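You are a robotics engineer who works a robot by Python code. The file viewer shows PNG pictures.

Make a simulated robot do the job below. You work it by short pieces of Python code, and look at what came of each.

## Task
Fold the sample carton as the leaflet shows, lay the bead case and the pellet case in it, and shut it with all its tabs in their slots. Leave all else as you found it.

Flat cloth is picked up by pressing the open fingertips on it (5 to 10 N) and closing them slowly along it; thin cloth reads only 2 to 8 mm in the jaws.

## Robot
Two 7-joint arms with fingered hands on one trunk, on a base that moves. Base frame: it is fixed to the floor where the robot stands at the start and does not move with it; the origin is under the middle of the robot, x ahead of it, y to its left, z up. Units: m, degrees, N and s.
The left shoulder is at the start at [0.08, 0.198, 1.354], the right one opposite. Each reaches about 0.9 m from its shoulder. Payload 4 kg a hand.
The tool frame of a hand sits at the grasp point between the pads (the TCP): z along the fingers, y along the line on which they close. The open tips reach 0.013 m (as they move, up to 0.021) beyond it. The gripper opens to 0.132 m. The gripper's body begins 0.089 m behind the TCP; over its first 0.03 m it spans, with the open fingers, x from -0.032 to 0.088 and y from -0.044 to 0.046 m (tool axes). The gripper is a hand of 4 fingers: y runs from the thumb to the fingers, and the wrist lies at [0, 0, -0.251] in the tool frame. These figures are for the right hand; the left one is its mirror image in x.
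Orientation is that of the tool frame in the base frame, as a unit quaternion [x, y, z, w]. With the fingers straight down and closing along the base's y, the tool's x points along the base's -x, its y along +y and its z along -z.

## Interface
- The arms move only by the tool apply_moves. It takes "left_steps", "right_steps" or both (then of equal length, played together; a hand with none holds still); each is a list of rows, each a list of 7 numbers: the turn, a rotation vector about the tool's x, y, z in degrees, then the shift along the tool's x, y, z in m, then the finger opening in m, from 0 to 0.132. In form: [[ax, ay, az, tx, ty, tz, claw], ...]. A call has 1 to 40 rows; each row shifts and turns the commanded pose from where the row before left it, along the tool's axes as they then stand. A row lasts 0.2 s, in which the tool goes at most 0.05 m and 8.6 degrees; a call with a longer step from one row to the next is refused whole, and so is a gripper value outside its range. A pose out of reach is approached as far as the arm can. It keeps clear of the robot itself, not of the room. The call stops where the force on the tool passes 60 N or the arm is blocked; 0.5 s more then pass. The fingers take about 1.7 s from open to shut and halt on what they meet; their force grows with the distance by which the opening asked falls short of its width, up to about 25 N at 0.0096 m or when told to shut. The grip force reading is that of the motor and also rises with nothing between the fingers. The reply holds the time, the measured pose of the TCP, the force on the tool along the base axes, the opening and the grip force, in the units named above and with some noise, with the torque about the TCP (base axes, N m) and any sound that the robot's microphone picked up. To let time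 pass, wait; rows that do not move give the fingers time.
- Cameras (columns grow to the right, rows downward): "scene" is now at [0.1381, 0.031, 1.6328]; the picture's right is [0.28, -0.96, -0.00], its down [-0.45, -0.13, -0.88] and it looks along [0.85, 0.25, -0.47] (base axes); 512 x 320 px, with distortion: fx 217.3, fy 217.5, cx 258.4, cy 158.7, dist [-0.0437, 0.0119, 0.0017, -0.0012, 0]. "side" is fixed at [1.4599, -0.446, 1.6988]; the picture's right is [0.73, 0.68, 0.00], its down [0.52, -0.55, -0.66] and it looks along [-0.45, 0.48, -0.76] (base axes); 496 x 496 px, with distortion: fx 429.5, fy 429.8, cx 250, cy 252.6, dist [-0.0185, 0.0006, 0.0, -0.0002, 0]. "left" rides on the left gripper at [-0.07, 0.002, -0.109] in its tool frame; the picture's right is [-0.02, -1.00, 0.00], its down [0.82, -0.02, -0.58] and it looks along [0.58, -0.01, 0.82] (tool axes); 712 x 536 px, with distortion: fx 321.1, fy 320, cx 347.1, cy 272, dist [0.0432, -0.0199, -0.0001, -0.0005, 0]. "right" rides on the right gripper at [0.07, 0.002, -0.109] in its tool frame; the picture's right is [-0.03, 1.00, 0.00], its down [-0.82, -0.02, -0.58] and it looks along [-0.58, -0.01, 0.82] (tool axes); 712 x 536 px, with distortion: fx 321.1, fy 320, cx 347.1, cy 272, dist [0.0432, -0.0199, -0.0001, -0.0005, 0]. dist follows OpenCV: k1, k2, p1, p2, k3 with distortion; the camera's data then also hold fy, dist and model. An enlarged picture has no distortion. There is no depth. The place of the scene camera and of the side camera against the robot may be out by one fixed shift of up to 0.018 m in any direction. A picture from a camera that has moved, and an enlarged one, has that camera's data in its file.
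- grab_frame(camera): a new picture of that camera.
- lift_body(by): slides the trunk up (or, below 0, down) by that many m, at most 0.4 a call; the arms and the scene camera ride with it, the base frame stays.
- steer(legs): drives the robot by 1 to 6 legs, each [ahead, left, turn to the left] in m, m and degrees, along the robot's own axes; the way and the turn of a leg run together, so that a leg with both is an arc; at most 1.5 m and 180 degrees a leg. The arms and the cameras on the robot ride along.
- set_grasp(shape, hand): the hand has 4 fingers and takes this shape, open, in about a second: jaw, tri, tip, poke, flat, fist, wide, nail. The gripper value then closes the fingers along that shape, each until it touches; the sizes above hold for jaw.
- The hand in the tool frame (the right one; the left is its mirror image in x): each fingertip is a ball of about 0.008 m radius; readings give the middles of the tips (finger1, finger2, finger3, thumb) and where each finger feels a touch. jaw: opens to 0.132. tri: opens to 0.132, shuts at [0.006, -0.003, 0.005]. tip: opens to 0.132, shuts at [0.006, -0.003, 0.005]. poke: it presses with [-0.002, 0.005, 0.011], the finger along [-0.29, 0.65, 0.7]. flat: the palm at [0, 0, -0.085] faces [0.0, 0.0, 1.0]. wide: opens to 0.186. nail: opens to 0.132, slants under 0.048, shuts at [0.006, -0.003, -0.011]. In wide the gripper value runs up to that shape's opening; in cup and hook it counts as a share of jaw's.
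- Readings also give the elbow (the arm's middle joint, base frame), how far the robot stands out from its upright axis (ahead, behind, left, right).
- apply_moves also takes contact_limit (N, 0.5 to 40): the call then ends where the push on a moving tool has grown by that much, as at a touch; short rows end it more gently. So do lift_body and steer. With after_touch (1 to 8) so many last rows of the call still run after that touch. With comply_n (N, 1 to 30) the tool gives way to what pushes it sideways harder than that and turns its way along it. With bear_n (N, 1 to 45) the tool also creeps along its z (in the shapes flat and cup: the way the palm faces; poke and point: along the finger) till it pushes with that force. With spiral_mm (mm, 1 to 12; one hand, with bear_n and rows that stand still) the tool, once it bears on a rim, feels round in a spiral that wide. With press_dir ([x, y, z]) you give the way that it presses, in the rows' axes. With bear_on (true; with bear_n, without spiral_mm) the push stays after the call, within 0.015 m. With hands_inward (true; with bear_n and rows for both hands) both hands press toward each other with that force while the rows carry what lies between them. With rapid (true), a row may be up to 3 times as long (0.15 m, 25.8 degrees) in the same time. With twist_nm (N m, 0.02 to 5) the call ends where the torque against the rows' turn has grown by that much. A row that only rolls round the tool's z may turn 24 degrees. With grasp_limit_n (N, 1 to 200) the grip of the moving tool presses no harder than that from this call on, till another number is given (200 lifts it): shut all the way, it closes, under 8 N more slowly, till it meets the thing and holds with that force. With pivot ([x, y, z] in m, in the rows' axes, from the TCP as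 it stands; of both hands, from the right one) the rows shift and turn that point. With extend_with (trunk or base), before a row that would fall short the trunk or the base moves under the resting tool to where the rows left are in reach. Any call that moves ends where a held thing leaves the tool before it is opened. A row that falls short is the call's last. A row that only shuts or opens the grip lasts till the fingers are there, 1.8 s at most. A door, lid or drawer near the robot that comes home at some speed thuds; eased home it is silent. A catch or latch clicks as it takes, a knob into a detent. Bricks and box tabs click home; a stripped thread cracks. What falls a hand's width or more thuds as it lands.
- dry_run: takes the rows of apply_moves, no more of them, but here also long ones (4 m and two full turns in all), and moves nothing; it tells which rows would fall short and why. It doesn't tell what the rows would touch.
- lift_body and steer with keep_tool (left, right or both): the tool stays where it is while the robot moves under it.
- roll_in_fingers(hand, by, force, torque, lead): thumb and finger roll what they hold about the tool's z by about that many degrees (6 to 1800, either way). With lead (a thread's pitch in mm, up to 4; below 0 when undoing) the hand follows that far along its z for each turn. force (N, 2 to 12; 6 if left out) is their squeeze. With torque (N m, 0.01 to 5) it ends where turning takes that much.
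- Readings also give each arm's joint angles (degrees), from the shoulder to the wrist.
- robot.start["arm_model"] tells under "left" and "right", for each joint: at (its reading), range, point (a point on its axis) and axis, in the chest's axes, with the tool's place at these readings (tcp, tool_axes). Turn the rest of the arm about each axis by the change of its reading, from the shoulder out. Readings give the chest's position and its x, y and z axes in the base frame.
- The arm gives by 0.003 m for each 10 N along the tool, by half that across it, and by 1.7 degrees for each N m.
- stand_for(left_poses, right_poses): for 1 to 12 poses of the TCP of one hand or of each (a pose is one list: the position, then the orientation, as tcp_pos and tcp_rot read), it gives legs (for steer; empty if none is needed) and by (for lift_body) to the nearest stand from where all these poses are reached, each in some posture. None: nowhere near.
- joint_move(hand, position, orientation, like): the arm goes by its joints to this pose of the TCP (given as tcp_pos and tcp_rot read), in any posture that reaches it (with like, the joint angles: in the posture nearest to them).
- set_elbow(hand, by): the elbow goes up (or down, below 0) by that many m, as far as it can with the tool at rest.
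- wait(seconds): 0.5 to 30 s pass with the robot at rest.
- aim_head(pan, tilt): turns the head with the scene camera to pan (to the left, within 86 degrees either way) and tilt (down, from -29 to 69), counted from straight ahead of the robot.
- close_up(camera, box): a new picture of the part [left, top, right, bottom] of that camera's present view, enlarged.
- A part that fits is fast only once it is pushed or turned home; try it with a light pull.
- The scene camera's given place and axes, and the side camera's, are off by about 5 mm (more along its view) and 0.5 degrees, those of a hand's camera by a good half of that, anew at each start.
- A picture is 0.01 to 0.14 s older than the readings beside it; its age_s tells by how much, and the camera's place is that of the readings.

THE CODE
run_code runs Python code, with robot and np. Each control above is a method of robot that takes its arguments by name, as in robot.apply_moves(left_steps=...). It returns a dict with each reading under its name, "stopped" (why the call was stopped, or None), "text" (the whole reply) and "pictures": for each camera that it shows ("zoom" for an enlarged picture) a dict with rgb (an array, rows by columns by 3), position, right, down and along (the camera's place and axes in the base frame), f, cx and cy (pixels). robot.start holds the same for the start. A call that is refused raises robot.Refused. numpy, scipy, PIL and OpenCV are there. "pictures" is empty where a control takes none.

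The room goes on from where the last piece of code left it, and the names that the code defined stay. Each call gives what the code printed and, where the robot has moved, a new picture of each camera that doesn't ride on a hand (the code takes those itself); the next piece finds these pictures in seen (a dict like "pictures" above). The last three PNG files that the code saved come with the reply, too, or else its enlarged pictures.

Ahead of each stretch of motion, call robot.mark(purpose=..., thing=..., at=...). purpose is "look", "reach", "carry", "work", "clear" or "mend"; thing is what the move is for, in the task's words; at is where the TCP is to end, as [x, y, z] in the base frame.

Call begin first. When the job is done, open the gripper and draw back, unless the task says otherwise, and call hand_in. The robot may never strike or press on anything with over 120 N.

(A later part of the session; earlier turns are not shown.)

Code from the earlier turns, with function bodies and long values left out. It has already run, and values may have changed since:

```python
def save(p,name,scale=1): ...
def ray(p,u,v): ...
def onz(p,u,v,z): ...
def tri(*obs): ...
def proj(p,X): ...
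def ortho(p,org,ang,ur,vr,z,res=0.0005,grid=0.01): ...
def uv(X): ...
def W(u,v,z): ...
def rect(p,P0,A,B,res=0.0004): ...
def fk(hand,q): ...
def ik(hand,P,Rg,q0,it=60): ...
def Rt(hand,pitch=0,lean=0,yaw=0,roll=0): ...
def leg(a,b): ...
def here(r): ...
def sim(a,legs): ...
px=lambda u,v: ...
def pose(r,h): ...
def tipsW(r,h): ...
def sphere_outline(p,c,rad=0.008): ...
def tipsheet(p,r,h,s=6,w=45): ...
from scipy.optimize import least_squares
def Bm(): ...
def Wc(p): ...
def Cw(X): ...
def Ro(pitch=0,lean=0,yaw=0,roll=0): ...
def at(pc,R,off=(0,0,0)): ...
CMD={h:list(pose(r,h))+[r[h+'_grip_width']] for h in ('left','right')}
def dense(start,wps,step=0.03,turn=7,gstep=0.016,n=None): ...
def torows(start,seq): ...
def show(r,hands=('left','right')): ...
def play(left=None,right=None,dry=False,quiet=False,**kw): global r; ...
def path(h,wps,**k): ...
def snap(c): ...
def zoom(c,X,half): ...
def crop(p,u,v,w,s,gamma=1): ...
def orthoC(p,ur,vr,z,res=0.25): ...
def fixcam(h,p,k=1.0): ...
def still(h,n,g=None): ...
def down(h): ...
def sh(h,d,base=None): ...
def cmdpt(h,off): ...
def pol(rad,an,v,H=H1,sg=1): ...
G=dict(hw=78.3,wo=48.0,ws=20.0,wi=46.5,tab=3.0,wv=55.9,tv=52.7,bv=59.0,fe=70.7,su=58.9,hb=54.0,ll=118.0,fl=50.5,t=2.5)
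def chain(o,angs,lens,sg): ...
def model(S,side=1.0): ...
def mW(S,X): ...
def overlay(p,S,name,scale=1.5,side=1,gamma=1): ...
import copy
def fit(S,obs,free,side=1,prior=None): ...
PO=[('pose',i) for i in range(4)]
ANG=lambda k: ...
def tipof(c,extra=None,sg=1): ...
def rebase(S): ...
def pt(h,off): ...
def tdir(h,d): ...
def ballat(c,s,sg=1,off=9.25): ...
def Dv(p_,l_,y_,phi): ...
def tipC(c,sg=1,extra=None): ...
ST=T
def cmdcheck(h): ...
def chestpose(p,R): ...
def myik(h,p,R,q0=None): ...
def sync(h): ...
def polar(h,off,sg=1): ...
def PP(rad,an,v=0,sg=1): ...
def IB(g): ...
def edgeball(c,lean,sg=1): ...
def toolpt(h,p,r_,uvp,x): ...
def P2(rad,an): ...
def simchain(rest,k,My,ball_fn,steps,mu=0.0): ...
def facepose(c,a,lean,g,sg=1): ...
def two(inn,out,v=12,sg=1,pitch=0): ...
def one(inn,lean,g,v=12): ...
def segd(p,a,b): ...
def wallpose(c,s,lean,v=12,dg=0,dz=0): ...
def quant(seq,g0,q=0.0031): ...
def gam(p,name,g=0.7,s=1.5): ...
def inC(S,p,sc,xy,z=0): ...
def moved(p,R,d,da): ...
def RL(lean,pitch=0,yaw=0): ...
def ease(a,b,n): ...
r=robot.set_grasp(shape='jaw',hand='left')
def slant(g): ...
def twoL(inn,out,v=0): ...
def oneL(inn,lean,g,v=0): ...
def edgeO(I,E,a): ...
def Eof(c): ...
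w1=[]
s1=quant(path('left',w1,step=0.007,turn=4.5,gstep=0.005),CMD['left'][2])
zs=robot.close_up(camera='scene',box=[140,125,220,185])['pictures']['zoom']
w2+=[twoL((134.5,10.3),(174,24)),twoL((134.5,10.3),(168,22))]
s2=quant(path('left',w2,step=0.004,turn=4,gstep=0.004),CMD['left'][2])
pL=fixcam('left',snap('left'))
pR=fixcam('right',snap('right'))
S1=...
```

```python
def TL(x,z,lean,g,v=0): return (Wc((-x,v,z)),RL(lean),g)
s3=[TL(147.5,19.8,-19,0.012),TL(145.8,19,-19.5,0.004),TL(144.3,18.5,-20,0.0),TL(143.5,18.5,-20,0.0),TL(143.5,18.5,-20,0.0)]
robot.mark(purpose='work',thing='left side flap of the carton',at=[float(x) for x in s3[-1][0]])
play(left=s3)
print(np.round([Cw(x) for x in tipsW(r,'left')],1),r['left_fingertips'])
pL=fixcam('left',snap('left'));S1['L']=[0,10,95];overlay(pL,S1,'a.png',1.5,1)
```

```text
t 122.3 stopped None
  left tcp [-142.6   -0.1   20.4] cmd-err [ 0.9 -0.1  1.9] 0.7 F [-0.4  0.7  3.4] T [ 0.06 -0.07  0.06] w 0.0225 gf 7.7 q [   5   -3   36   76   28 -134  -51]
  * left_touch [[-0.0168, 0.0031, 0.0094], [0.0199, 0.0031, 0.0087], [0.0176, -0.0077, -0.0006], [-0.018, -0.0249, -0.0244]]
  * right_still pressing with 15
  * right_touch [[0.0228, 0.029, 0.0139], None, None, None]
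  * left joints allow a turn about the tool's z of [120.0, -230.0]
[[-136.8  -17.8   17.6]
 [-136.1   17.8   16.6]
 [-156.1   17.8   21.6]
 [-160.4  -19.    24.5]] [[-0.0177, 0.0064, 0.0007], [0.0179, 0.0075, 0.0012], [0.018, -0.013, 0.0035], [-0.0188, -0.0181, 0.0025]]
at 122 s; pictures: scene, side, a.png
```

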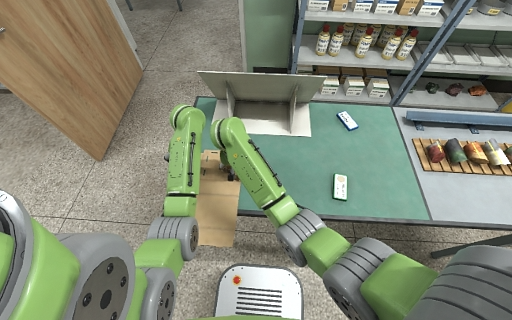

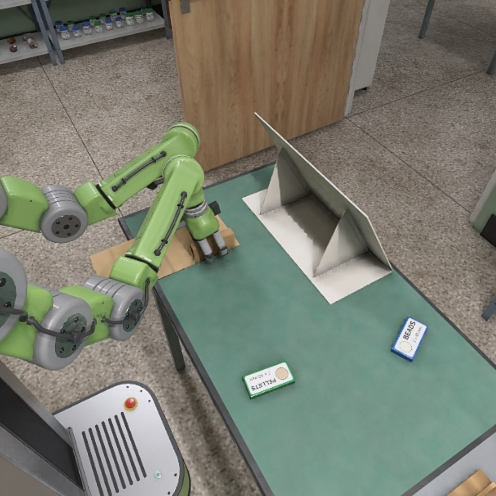

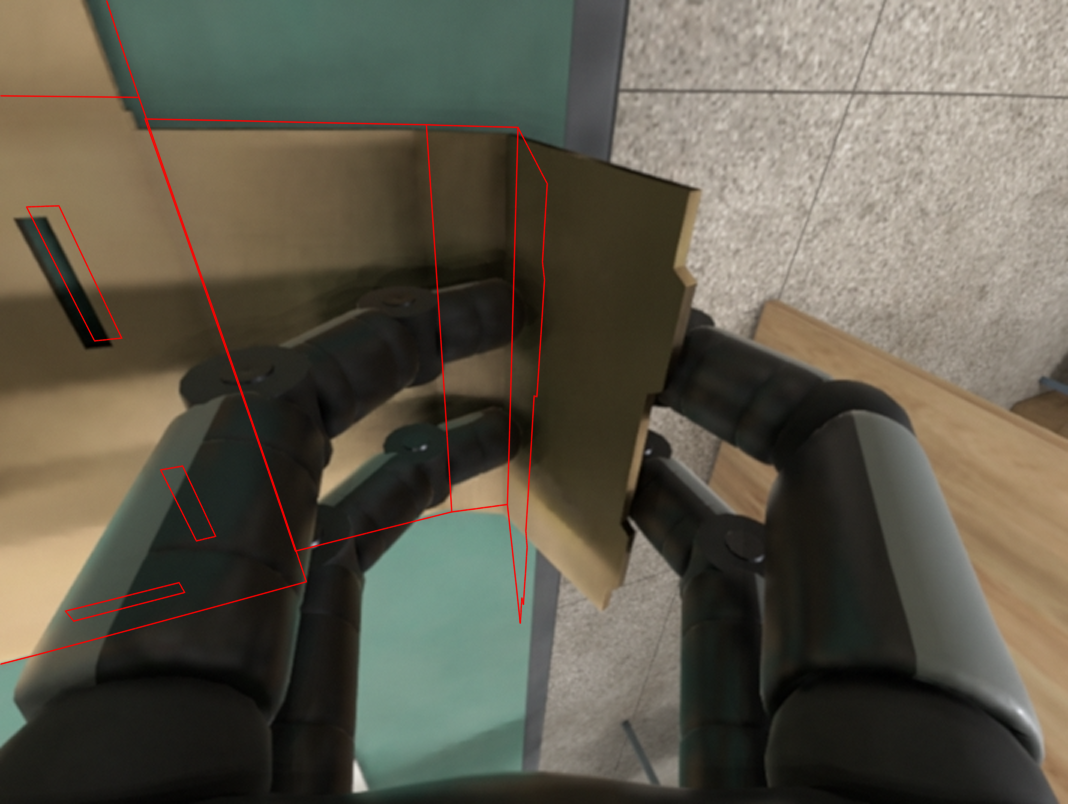

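```python
s3=[TL(142,18.5,-20.5,0.0),TL(140.5,18.5,-21,0.0),TL(139.5,18.5,-21,0.0),TL(139.5,18.5,-21,0.0)]
play(left=s3,grasp_limit_n=200)
print(np.round([Cw(x) for x in tipsW(r,'left')],1),r['left_fingertips'])
pL=fixcam('left',snap('left'));S1['L']=[0,15,90];S1['pose']=[0,0,0,-0.6];overlay(pL,S1,'a.png',1.5,1)
```

```text
t 123.6 stopped None
  left tcp [-139.    -2.4   20.9] cmd-err [ 0.5 -2.4  2.4] 0.7 F [-0.5  2.2  1.1] T [ 0.15 -0.04  0.17] w 0.0185 gf 25.1 q [   4   -4   36   76   27 -134  -50]
  * left_touch [[-0.0183, -0.0013, 0.0032], [0.0191, -0.0008, 0.0036], [0.0179, -0.0046, 0.0001], [-0.018, -0.0052, -0.0011]]
  * right_still pressing with 15
  * right_touch [[0.0229, 0.0293, 0.014], None, None, None]
  * left joints allow a turn about the tool's z of [120.0, -220.0]
[[-136.8  -20.7   19. ]
 [-136.5   15.7   17.8]
 [-147.4   15.4   23.1]
 [-149.3  -20.5   24.4]] [[-0.0183, 0.0026, 0.0011], [0.0181, 0.0037, 0.0019], [0.0179, -0.0084, 0.0009], [-0.0179, -0.011, 0.0006]]
at 124 s; pictures: scene, side, a.png
```

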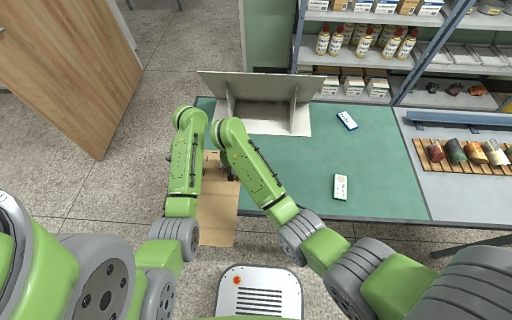

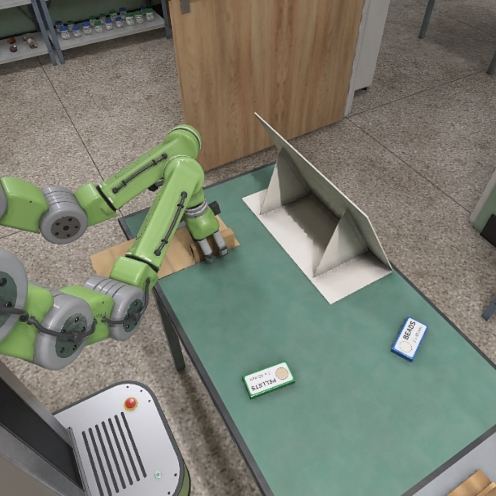

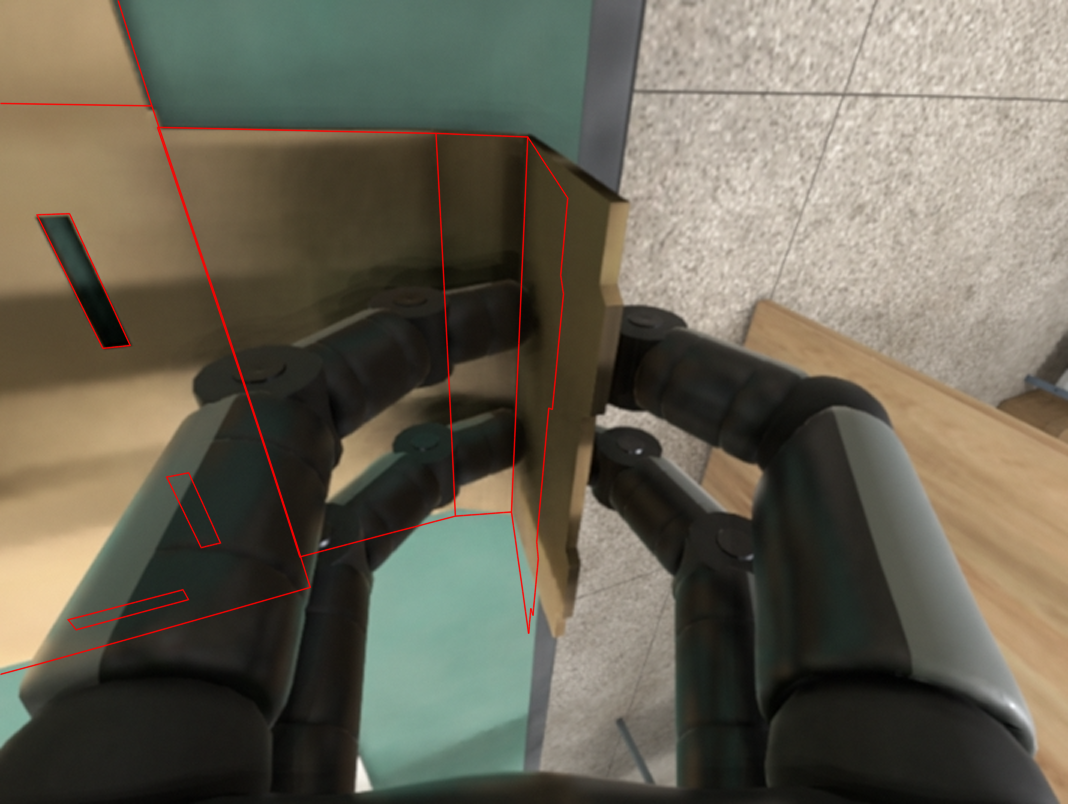

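```python
S1=fit(S1,[(pL,1.5,{'L1b+':(161,128),'L3b+':(527,137),'L4b+':(612,201),'L4f+':(553,636),'L3f+':(511,514),'Lsi2b+':(104,348),'Lso2b+':(130,345),'Lso1b+':(70,214),'Ltob+':(603,304)})],PO+ANG('L'))
overlay(pL,S1,'a.png',1.5,1);print(chain((G['hw'],1.25),S1['L'],[48,20,49.5],1)[0])
```

```text
{'R': [90, 90, 90], 'L': [-0.4, 22.8, 75.3], 'B': [0, 0, 0], 'pose': [-0.1, 0.3, -0.3, -0.6]} res [-1.5  0.2  0.2  1.  -1.1  1.  -1.4  1.  -0.   1.3  0.   0.1  0.9  0.2  0.8  0.1  1.8 -3.5]
[array([78.3 ,  1.25]), array([126.2989,   0.9257]), array([144.7907,   8.5449]), array([138.1477,  57.5971])]
at 124 s; pictures: a.png
```

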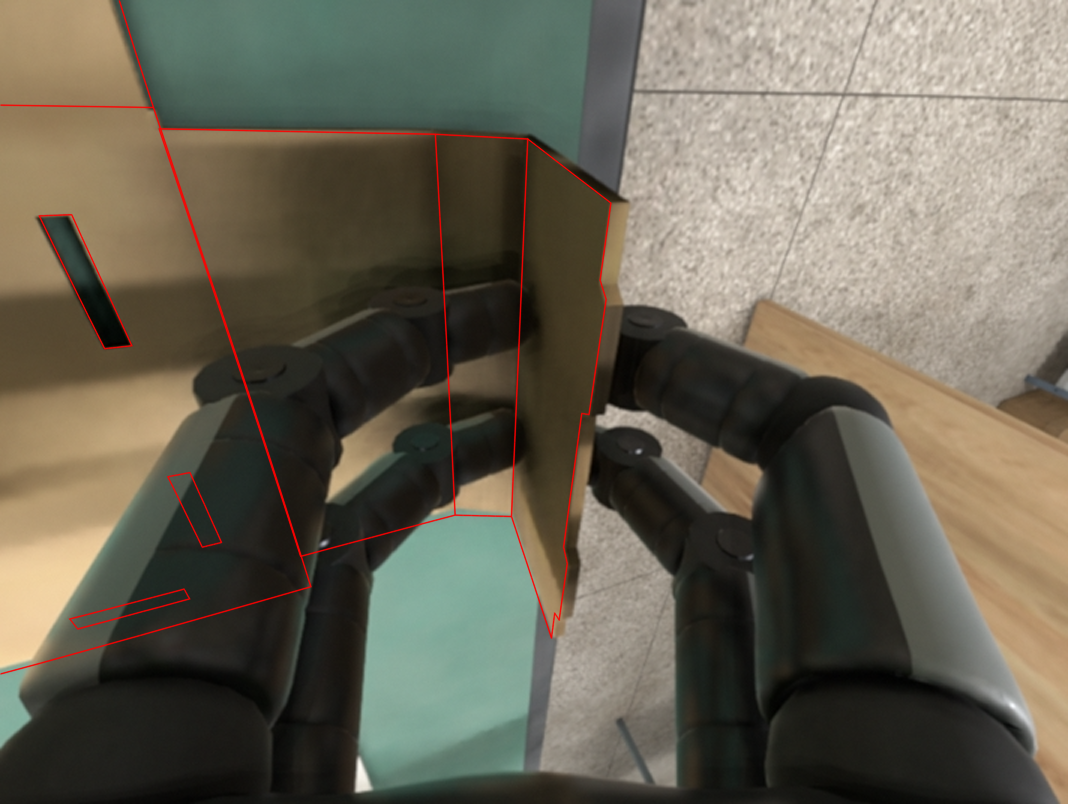

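```python
s4=[TL(140.3,15,-21,0.0),TL(141,12,-21,0.0),TL(141,12,-21,0.0)]
for k,th in enumerate([7,16,25,34,43,50,55]):
    c=np.array([78.3,1.25])+67.5*np.array([np.cos(np.radians(th)),np.sin(np.radians(th))]);s=th/55
    s4.append(TL(c[0]-5.5-2*s,c[1]+12-s,-21+5*s,0.0))
top=Cw(s4[-1][0]);print(top)
s5=[TL(-top[0]+2,top[2]+1,-14,0.016),TL(116,71,-12,0.032),TL(121,77,-9,0.047),TL(128,90,-4,0.060),TL(143,102,2,0.060),TL(163,106,8,0.060),TL(183,102,13,0.060),TL(196,94,16,0.060)]
robot.mark(purpose='work',thing='left side flap of the carton',at=[float(x) for x in s4[-1][0]])
play(left=s4)
pL=fixcam('left',snap('left'));S1['L']=[52,10,48];overlay(pL,S1,'a.png',1.5,1)
```

```text
[-109.5164    0.       67.5428]
t 126.0 stopped None
  left tcp [-108.9   -0.5   67.5] cmd-err [ 0.6 -0.5 -0. ] 0.8 F [-1.7 -0.4 -2.5] T [ 0.09 -0.    0.23] w 0.0179 gf 24.7 q [   3   -7   48   72   42 -148  -39]
  * left_touch [[-0.0178, -0.002, 0.001], [0.0179, -0.001, 0.0006], [0.0173, -0.0045, 0.0008], [-0.019, -0.0049, 0.0001]]
  * right_still pressing with 15
  * right_touch [[0.023, 0.0289, 0.014], None, None, None]
  * left joints allow a turn about the tool's z of [140.0, -220.0]
at 126 s; pictures: scene, side, a.png
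```

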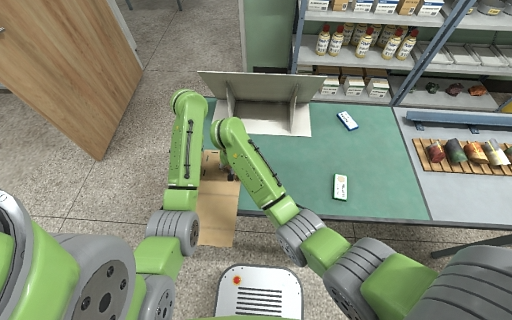

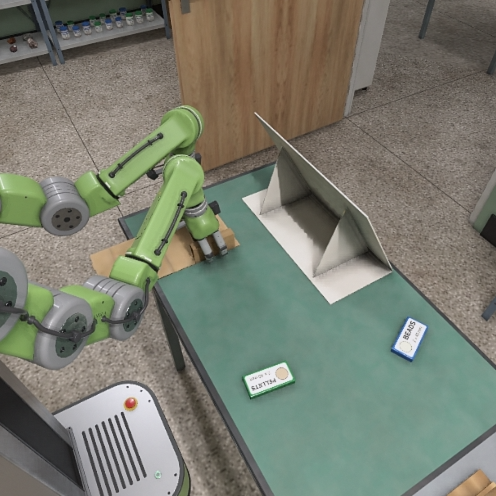

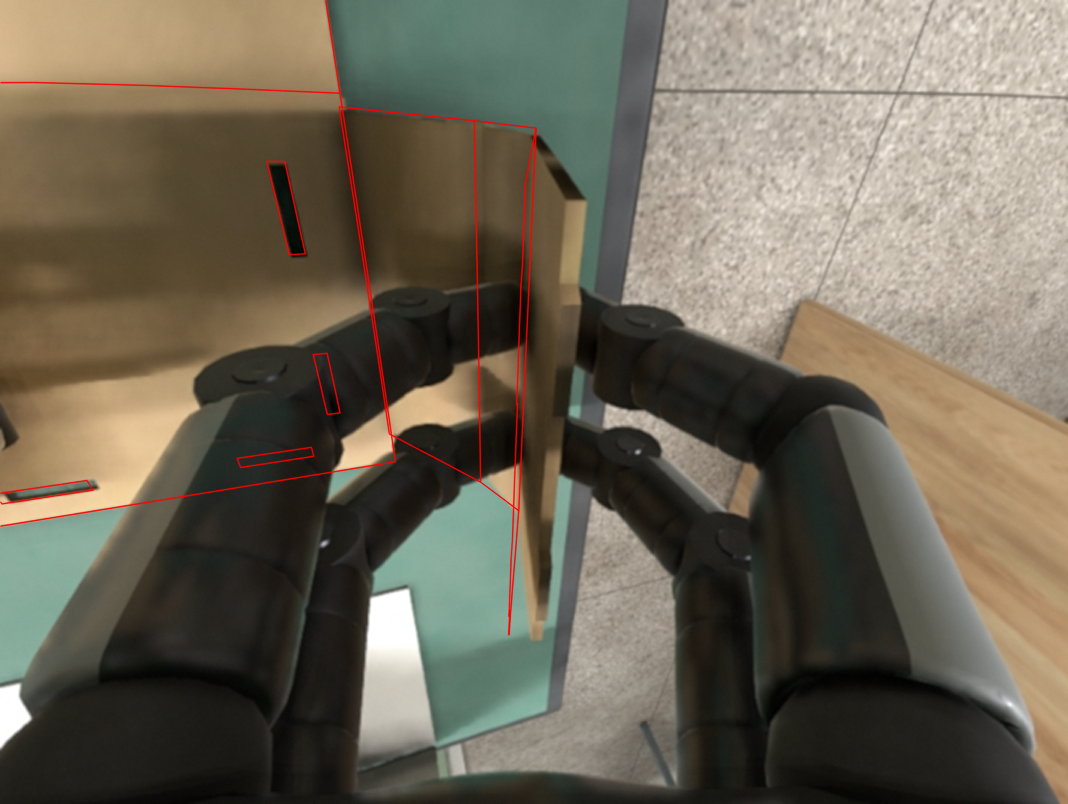

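```python
robot.mark(purpose='reach',thing='left side wall of the carton',at=[float(x) for x in s5[-1][0]])
play(left=s5)
print(np.round([Cw(x) for x in tipsW(r,'left')],1),r['left_fingertips'])
pL=fixcam('left',snap('left'));S1['L']=[18,18,50];overlay(pL,S1,'a.png',1.5,-1)
zs=robot.close_up(camera='scene',box=[150,125,230,185])['pictures']['zoom'];save(zs,'b.png',1.6)
```

```text
t 128.1 stopped None
  left tcp [-195.    -1.    94.1] cmd-err [ 1.  -1.   0.1] 0.8 F [-0.1 -0.4 -0.5] T [-0.01 -0.    0.01] w 0.06 gf 0.1 q [  31    1   69   35   74 -147  -56]
  * right_still pressing with 15
  * right_touch [[0.0226, 0.0289, 0.0142], None, None, None]
  * left joints allow a turn about the tool's z of [130.0, -240.0]
[[-156.6  -19.    99.4]
 [-157.2   17.2   99. ]
 [-230.2   17.4   78.5]
 [-229.   -19.1   79.5]] [[-0.0181, 0.0384, 0.0054], [0.0181, 0.0378, 0.0052], [0.0185, -0.038, 0.0054], [-0.018, -0.0367, 0.0051]]
at 128 s; pictures: scene, side, a.png, b.png
```

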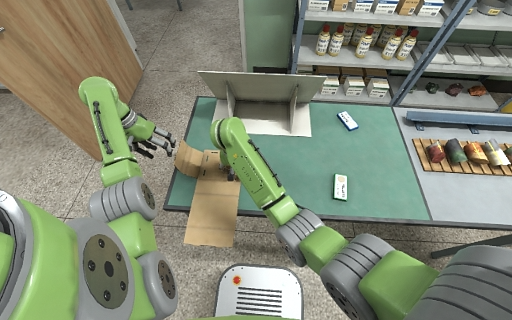

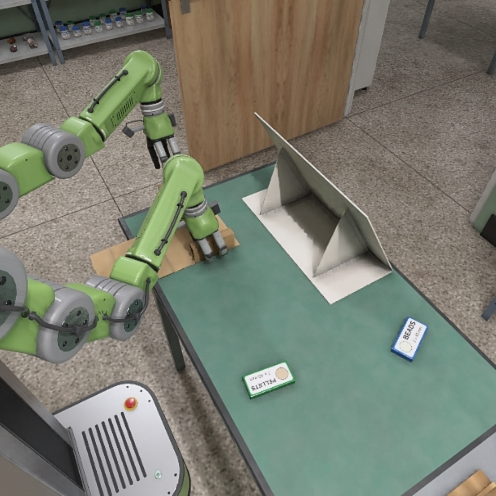

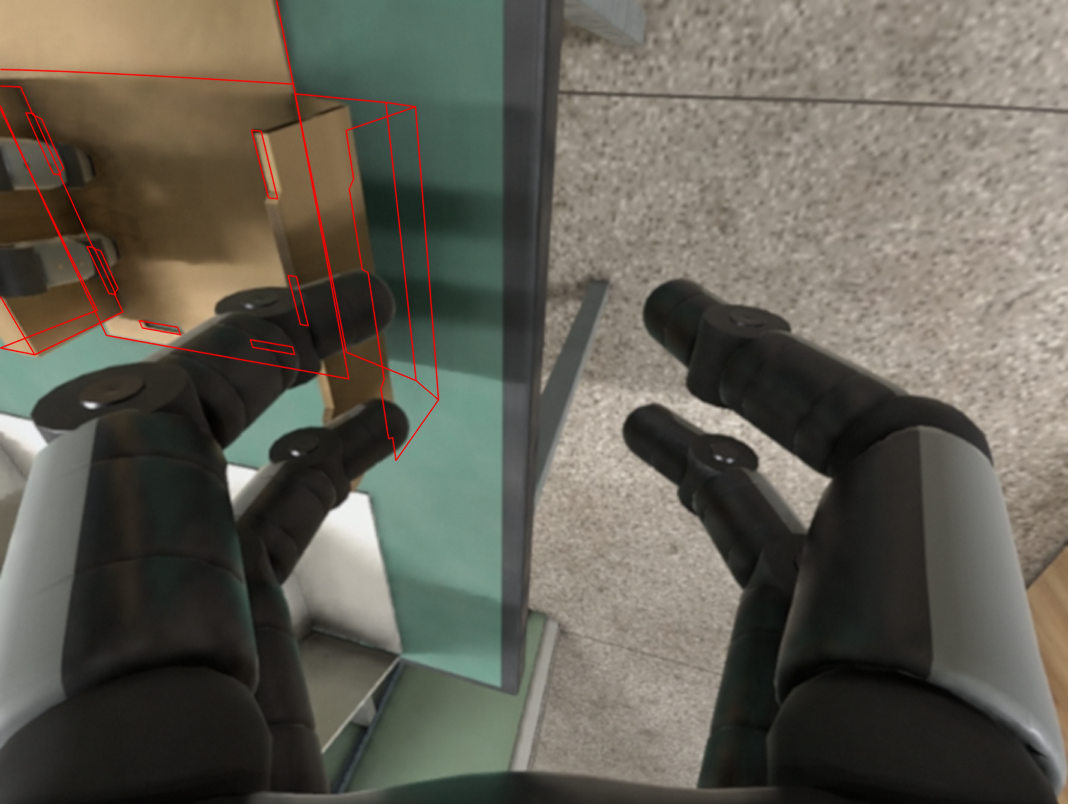

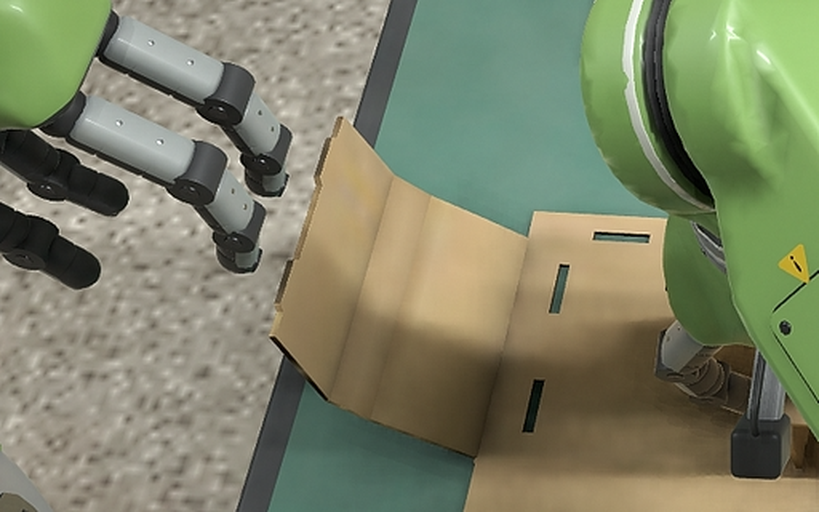

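```python
pL=fixcam('left',snap('left'));overlay(pL,S1,'a.png',1.5,-1)
S2=fit(S1,[(zs,1.6,{'Fl+':(533,211),'L1f+':(528,238),'L1b+':(475,455),'L3f+':(392,175),'L3b+':(328,398),'L2f+':(432,196),'L2b+':(371,421),'L4f+':(343,117),'L4b+':(273,333),'Lsi2b+':(545,379),'Lso1b+':(522,432)})],PO+ANG('L'))
overlay(zs,S2,'b.png',1.6,1)
```

```text
{'R': [90, 90, 90], 'L': [38.8, 9.7, 31.4], 'B': [0, 0, 0], 'pose': [6.2, 11.7, 12.2, -0.2]} res [ 0.2 -0.4  0.2 -0.5  0.7  0.8  1.  -0.   0.1  1.1 -0.2 -0.2 -0.5 -1.6 -0.4 -0.2  0.3  1.2 -1.1  0.4 -0.4 -0.8]
at 128 s; pictures: a.png, b.png
```

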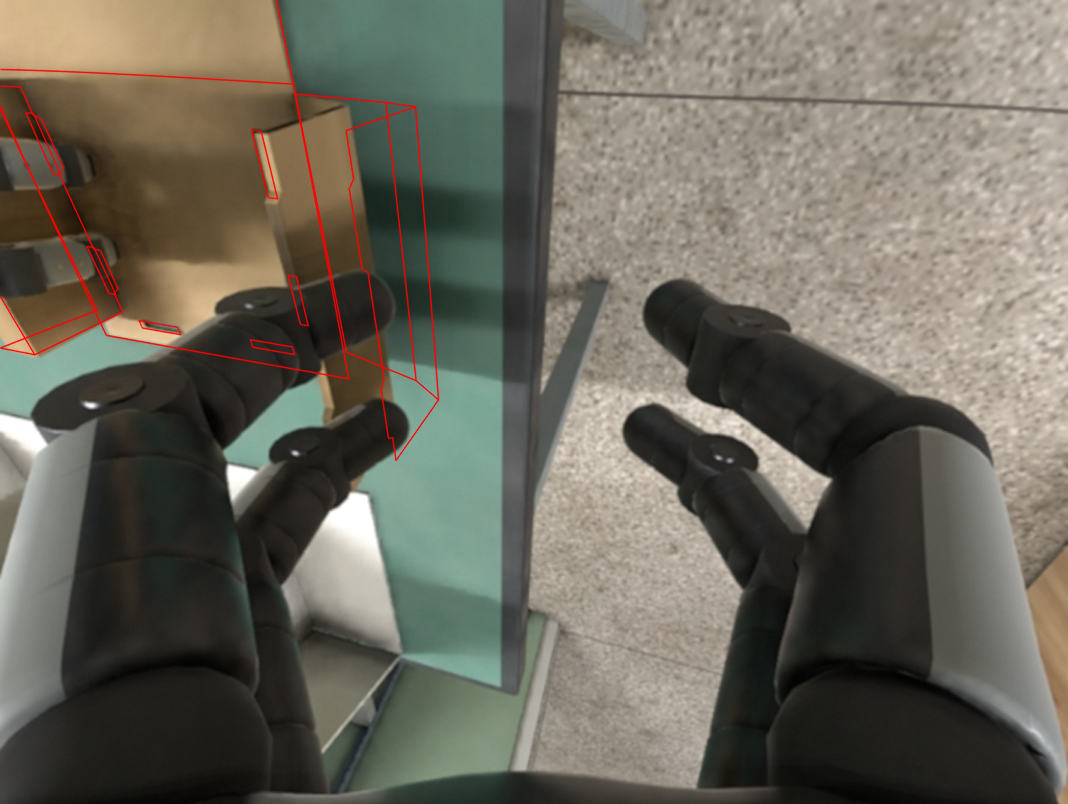

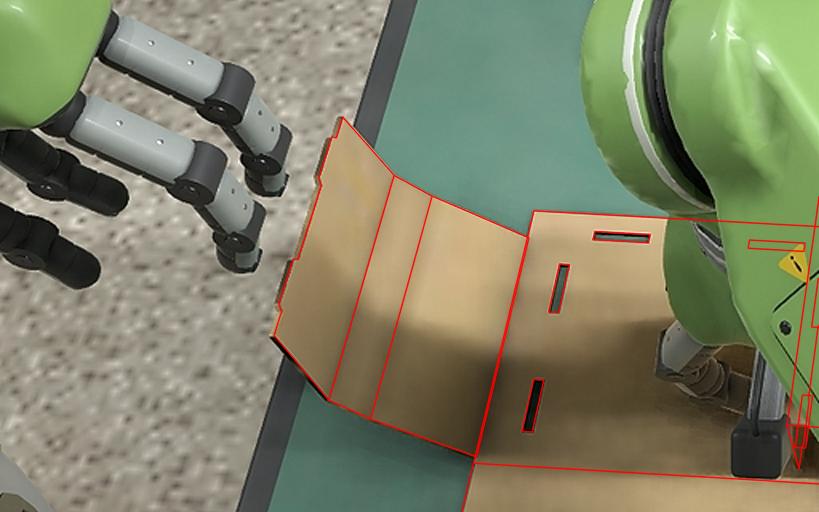

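```python
def fit2(S,obs,ang,z0=None):
    """each picture has its own pose offset; the angles are shared. obs: (pic,scale,pts,pose0,posesigma)"""
    n=len(obs);x0=np.r_[[S[k][i] for k,i in ang],np.concatenate([o[3] for o in obs])].astype(float)
    def mk(x,j):
        T=copy.deepcopy(S)
        for (k,i),v in zip(ang,x): T[k][i]=float(v)
        T['pose']=[float(y) for y in x[len(ang)+4*j:len(ang)+4*j+4]];return T
    def res(x):
        e=[]
        for j,(p,sc,D,p0,sg) in enumerate(obs):
            T=mk(x,j);NN={s:model(T,s)[0] for s in (1,0,-1)}
            for nme,xy in D.items():
                s={'+':1,'-':-1,'=':0}[nme[-1]]
                e+=list(proj(p,mW(T,NN[s][nme[:-1]]))[0]-((np.array(xy)+0.5)/sc-0.5))
            e+=list((np.array(T['pose'])-p0)/sg)
        return np.r_[e,(x[:len(ang)]-x0[:len(ang)])/100]
    s=least_squares(res,x0);Ts=[mk(s.x,j) for j in range(n)]
    print({k:np.round(v,1).tolist() for k,v in Ts[0].items()},[np.round(T['pose'],1).tolist() for T in Ts[1:]],'res',np.round(s.fun,1));return Ts
oS={'Fl+':(533,211),'L1f+':(528,238),'L1b+':(475,455),'L3f+':(392,175),'L3b+':(328,398),'L2f+':(432,196),'L2b+':(371,421),'L4f+':(343,117),'L4b+':(273,333),'Lsi2b+':(545,379),'Lso1b+':(522,432)}
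Ts=fit2(S2,[(pL,1.5,{'L4b+':(253,130),'L4b-':(262,133),'L3b-':(349,105),'L1b+':(297,95),'Ltib+':(264,199),'Ltif+':(320,380)},[0,0.3,-0.3,-0.6],np.array([.7,.7,.7,.2])),(zs,1.6,oS,[6,13,6,-0.4],np.array([10,10,6,2]))],ANG('L'))
S1=Ts[0];overlay(pL,S1,'a.png',1.5,-1);print(np.round(chain((G['hw'],1.25),S1['L'],[48,20,49.5],1)[0],1))
```

```text
{'R': [90, 90, 90], 'L': [33.9, 21.0, 31.5], 'B': [0, 0, 0], 'pose': [6.5, -0.5, -10.8, 0.1]} [[8.3, 7.9, 20.0, -0.2]] res [ -1.4 -10.2  -1.  -11.8   2.5  -6.7  -5.2  -5.3  11.   39.8  -4.8   1.4   9.3  -1.2 -15.    3.4  -0.1  -1.9  -0.2  -1.9  -0.2   0.8  -0.3  -0.3  -1.7   2.1
  -3.4   0.5  -4.2   0.3   5.5  -0.9   6.2   1.9  -1.4  -0.1  -0.9  -0.9   0.2  -0.5   2.3   0.1  -0.    0.1   0. ]
[[ 78.3   1.2]
 [118.1  28.1]
 [129.6  44.4]
 [132.7  93.8]]
at 128 s; pictures: a.png
```

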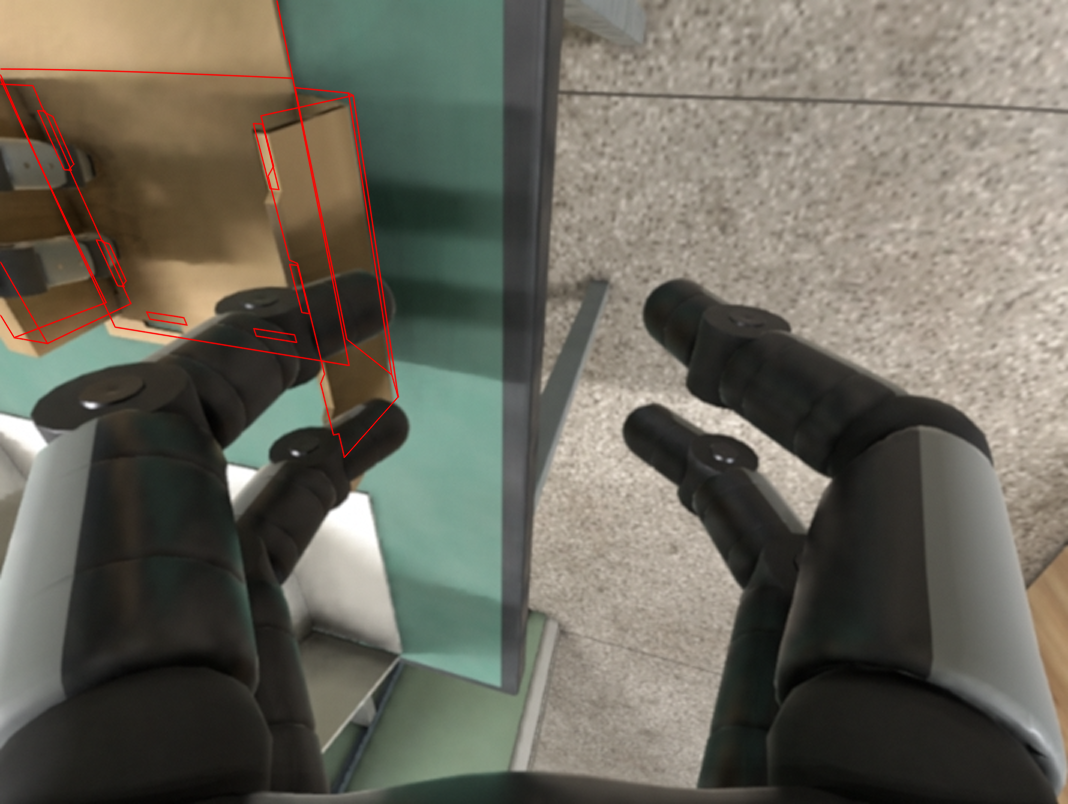

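```python
Ts=fit2(S2,[(pL,1.5,{'L4b+':(253,130),'L4b-':(262,133),'L3b-':(349,105),'L1b+':(297,95),'L4f-':(353,492)},[0,0.3,-0.3,-0.6],np.array([.7,.7,.7,.2])),(zs,1.6,oS,[6,13,6,-0.4],np.array([10,10,6,2]))],ANG('L'))
S1=Ts[0];overlay(pL,S1,'a.png',1.5,-1);print(np.round(chain((G['hw'],1.25),S1['L'],[48,20,49.5],1)[0],1))
```

```text
{'R': [90, 90, 90], 'L': [41.0, 8.3, 31.4], 'B': [0, 0, 0], 'pose': [-1.5, 0.5, -0.5, -0.3]} [[6.2, 10.7, 13.7, 0.1]] res [ 0.4  1.2  2.  -0.4 -0.5  0.1 -3.2 -1.2 -2.  -0.7 -2.2  0.3 -0.3  1.3 -0.9 -0.1 -0.8 -0.1  0.2  1.6  1.  -0.7  0.7  1.  -0.3 -0.8 -0.1 -1.6  0.5 -1.1  1.8
  1.  -1.7  0.9 -0.9 -0.2  0.  -0.2  1.3  0.2  0.  -0.   0. ]
[[ 78.3   1.2]
 [114.5  32.7]
 [127.5  47.9]
 [135.5  96.8]]
at 128 s; pictures: a.png
```

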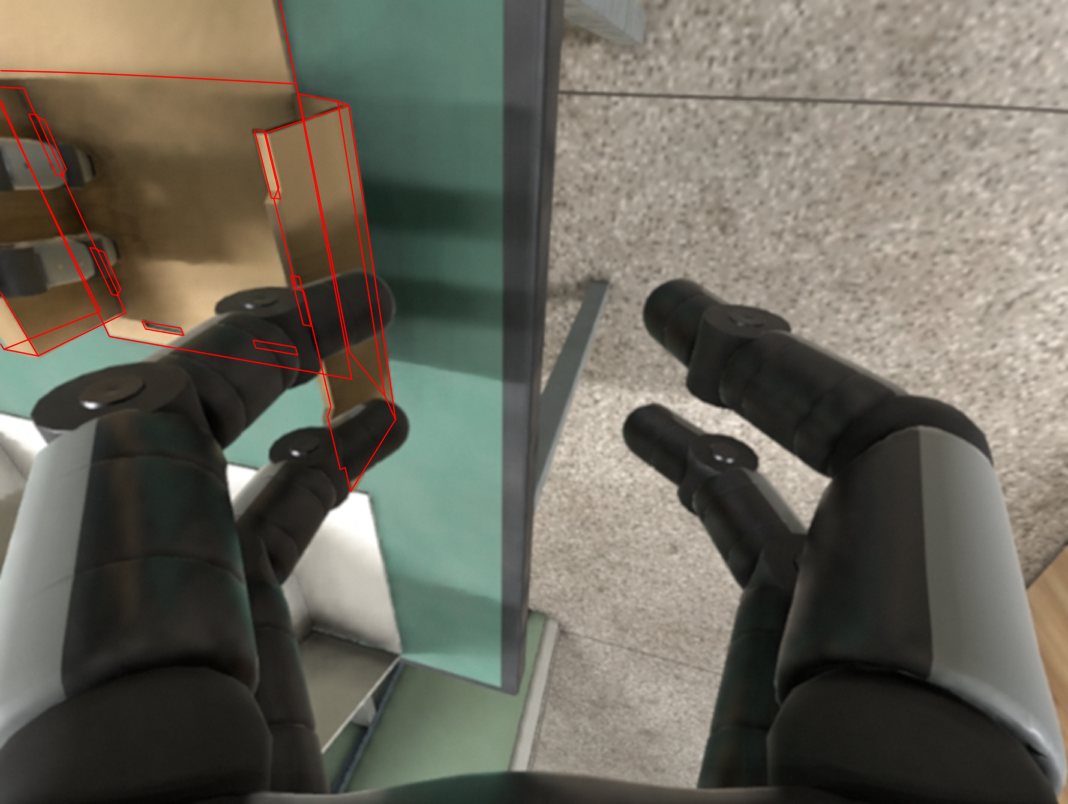

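```python
S_=copy.deepcopy(ST);S_['pose']=[-0.8,0.3,-0.3,-0.4];rebase(S_)
wA=[oneL((150,88),17,0.060),oneL((143.5,84),18,0.060)]
wB=[oneL(ballat((45,16,31),37),20,0.060),oneL(ballat((49,24,31),37),22,0.060),oneL(ballat((52,34,31),37),24,0.060),oneL(ballat((55,44,32),36.5),25,0.060),oneL(ballat((58,53,33),36),26,0.060),oneL(ballat((60,62,35),35.5),26,0.058),oneL(ballat((63,70,38),35),24,0.056),twoL((46,64),(110,42))]
sA=path('left',wA,step=0.009);sB=quant(dense(sA[-1],wB,step=0.011,turn=4,gstep=0.006),0.060)
print(len(sA),len(sB),[round(float(x[2])*1000,1) for x in sB])
robot.mark(purpose='work',thing='left side wall of the carton',at=[float(x) for x in sB[-1][0]])
play(left=sA+sB)
print(np.round([Cw(x) for x in tipsW(r,'left')],1),r['left_fingertips'])
pL=fixcam('left',snap('left'));ST['L']=[66,76,42];overlay(pL,ST,'a.png',1.5,-1)
zs=robot.close_up(camera='scene',box=[150,125,230,185])['pictures']['zoom'];save(zs,'b.png',1.6)
```

```text
3 11 [60.0, 60.0, 60.0, 60.0, 60.0, 60.0, 60.0, 60.0, 56.9, 53.8, 50.7]
t 131.4 stopped None
  left tcp [-79.1  -0.5  59.5] cmd-err [ 0.5 -0.5  1.8] 1.0 F [-4.3  0.3  2.4] T [0.03 0.06 0.08] w 0.0378 gf 4.7 q [  19  -12   72   42   70 -137  -51]
  * left_touch [None, None, [0.0182, -0.0181, 0.0049], [-0.0176, -0.0183, 0.0048]]
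  * right_still pressing with 15
  * right_touch [[0.0238, 0.0288, 0.0133], None, None, None]
  * left joints allow a turn about the tool's z of [140.0, -240.0]
[[ -58.7  -17.7   63.4]
 [ -59.6   17.5   63.1]
 [-100.5   17.2   49.6]
 [-100.1  -18.4   48.5]] [[-0.0174, 0.0204, 0.0029], [0.0178, 0.0198, 0.0026], [0.018, -0.0233, 0.0025], [-0.0176, -0.0236, 0.004]]
at 132 s; pictures: scene, side, a.png, b.png
```

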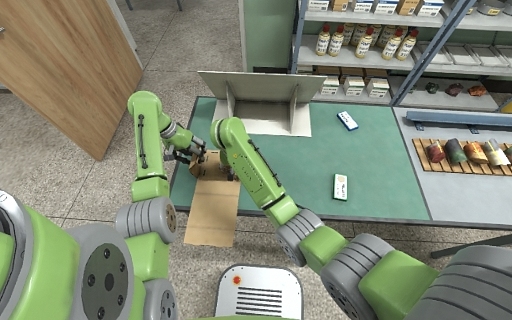

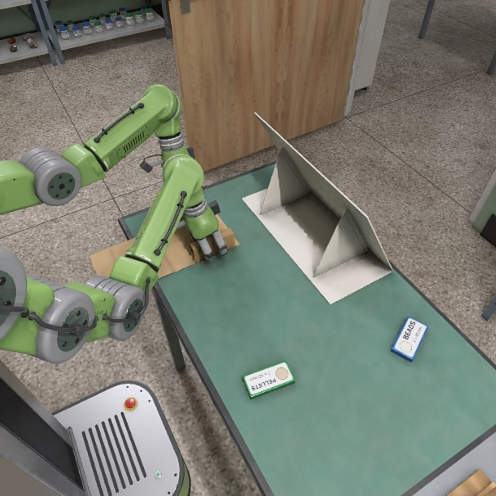

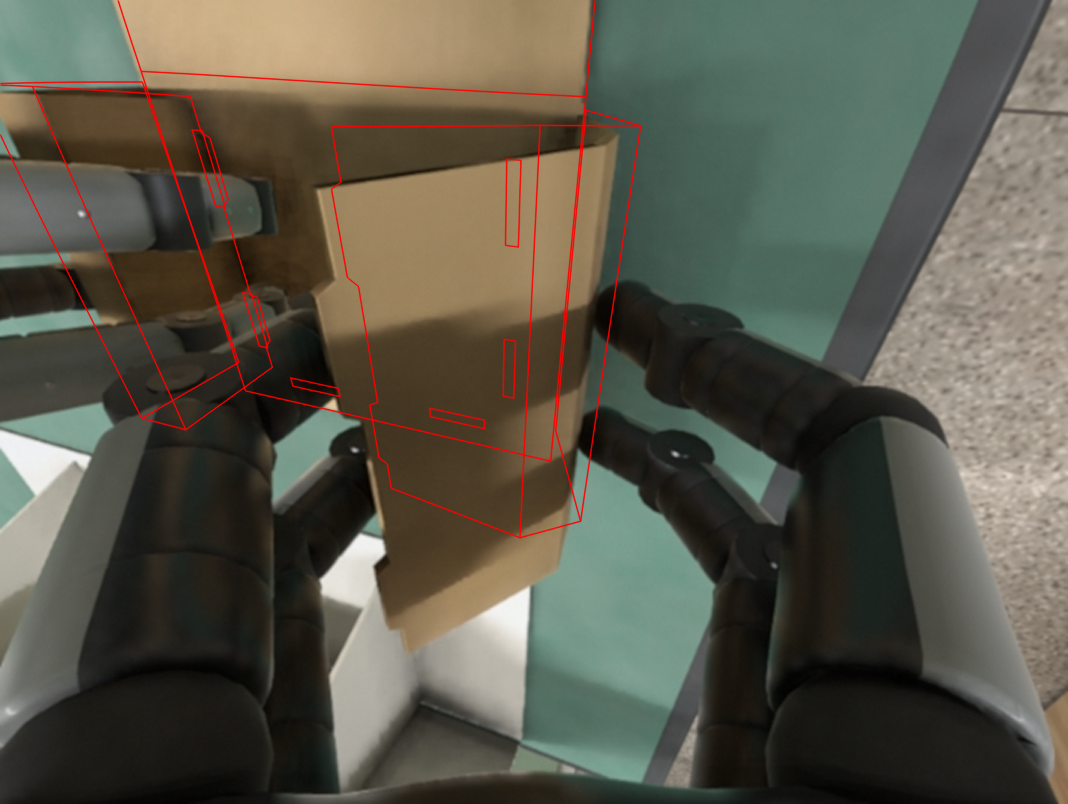

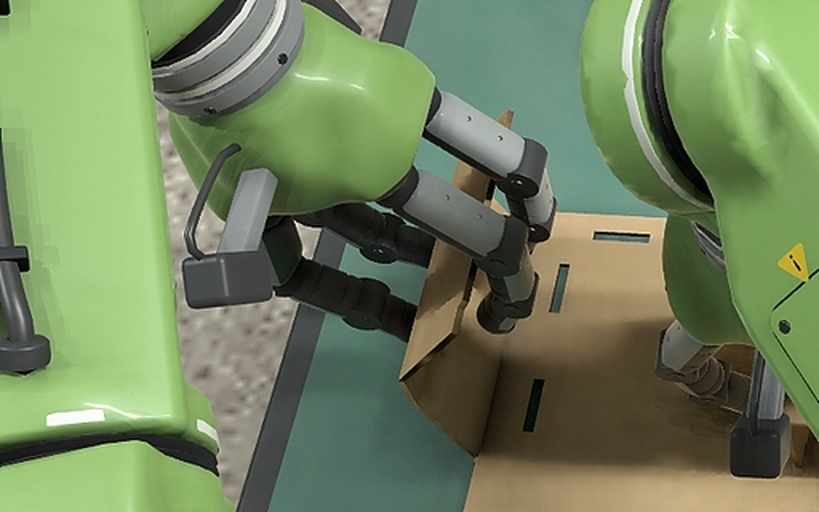

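```python
ST['L']=[75,25,35]
Ts=fit2(ST,[(pL,1.5,{'L4b-':(326,185),'L3b-':(606,142),'L2b-':(618,133),'L1b+':(585,112),'L4f-':(413,652),'L3f-':(555,570)},[0,0,0,0],np.array([1.5,1.5,1,.3])),(zs,1.6,{'Fl+':(535,212),'L1b+':(475,455),'L3b-':(400,379),'L4b-':(454,333),'L4f-':(510,110),'Lsi2b+':(545,379),'Lso1b+':(522,432)},[6,11,12,0],np.array([5,5,3,1]))],ANG('L'))
S1=Ts[0];overlay(pL,S1,'a.png',1.5,-1);overlay(zs,Ts[1],'b.png',1.6,-1);print(np.round(chain((G['hw'],1.25),S1['L'],[48,20,49.5],1)[0],1))
```

```text
{'R': [90, 90, 90], 'L': [73.9, 12.8, 40.7], 'B': [0, 0, 0], 'pose': [-2.5, 1.9, -2.6, 0.3]} [[7.0, 12.6, 8.5, -0.2]] res [-1.7 -0.2  0.7  0.2  0.5 -0.6  2.   2.8 -2.5 -1.1  2.1 -0.5 -1.6  1.3 -2.6  1.1  1.4  0.1  2.7  1.1 -0.1  0.6 -3.2 -2.  -1.5 -0.2  0.4  1.   0.9 -0.4  0.2
  0.3 -1.2 -0.2 -0.  -0.1  0.1]
[[ 78.3   1.2]
 [ 91.6  47.4]
 [ 92.7  67.3]
 [ 62.6 106.6]]
at 132 s; pictures: a.png, b.png
```

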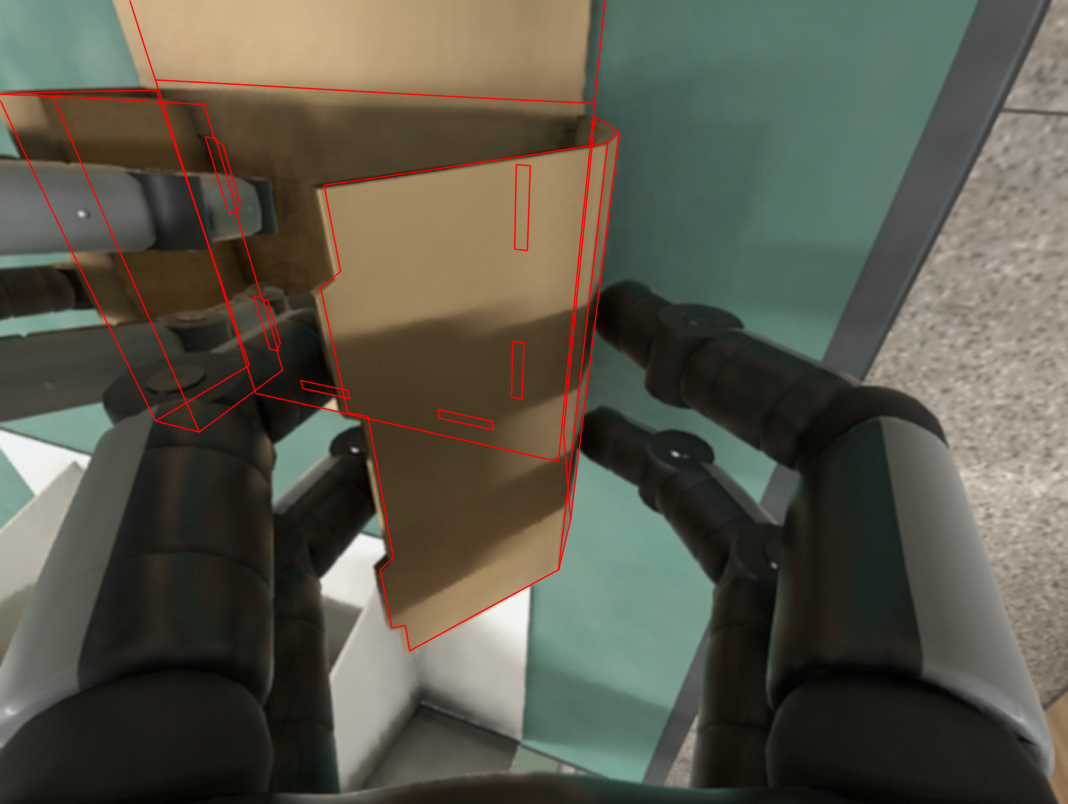

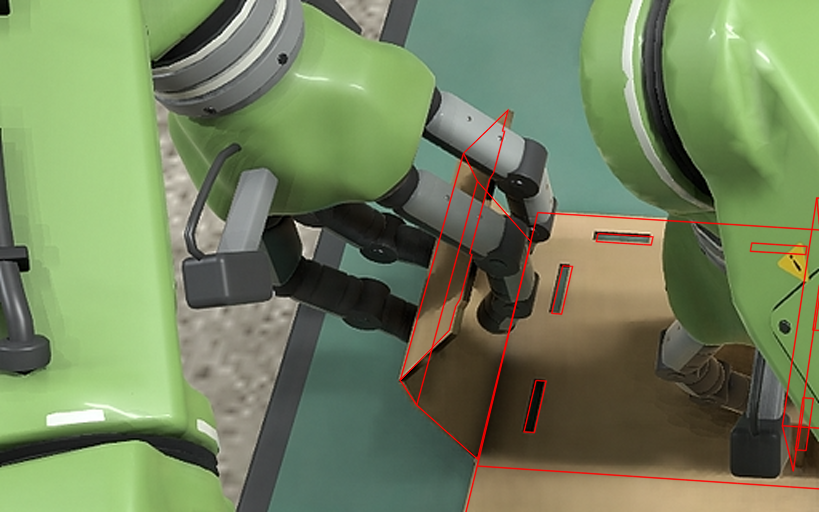

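```python
s6=[TL(82,61,19,0.066),TL(87,70,18,0.070),TL(94,84,16,0.070),TL(103,102,15,0.066),TL(115,117,15,0.056),TL(130,123,17,0.046),TL(143,120,19,0.040)]
robot.mark(purpose='mend',thing='left side wall of the carton',at=[float(x) for x in s6[-1][0]])
play(left=s6)
print(np.round([Cw(x) for x in tipsW(r,'left')],1),r['left_fingertips'])
pL=fixcam('left',snap('left'));S1['L']=[55,13,41];S1['pose']=[0,1,0,0];overlay(pL,S1,'a.png',1.5,-1)
zs=robot.close_up(camera='scene',box=[150,125,230,185])['pictures']['zoom'];save(zs,'b.png',1.6)
```

```text
t 133.6 stopped None
  left tcp [-140.8   -0.6  120.8] cmd-err [ 2.2 -0.6  0.8] 0.6 F [ 0.1 -0.3  0. ] T [ 0.02 -0.02 -0.02] w 0.0382 gf 0.0 q [  26   -6   81   30   79 -149  -49]
  * right_still pressing with 15
  * right_touch [[0.0226, 0.0295, 0.0138], None, None, None]
  * left joints allow a turn about the tool's z of [130.0, -230.0]
[[-113.3  -18.2  124.5]
 [-112.3   18.   124.8]
 [-164.7   16.5  107.1]
 [-165.5  -18.4  107.7]] [[-0.0177, 0.0272, 0.0053], [0.0185, 0.0284, 0.0052], [0.0172, -0.0269, 0.0054], [-0.0177, -0.0276, 0.0047]]
at 134 s; pictures: scene, side, a.png, b.png
```

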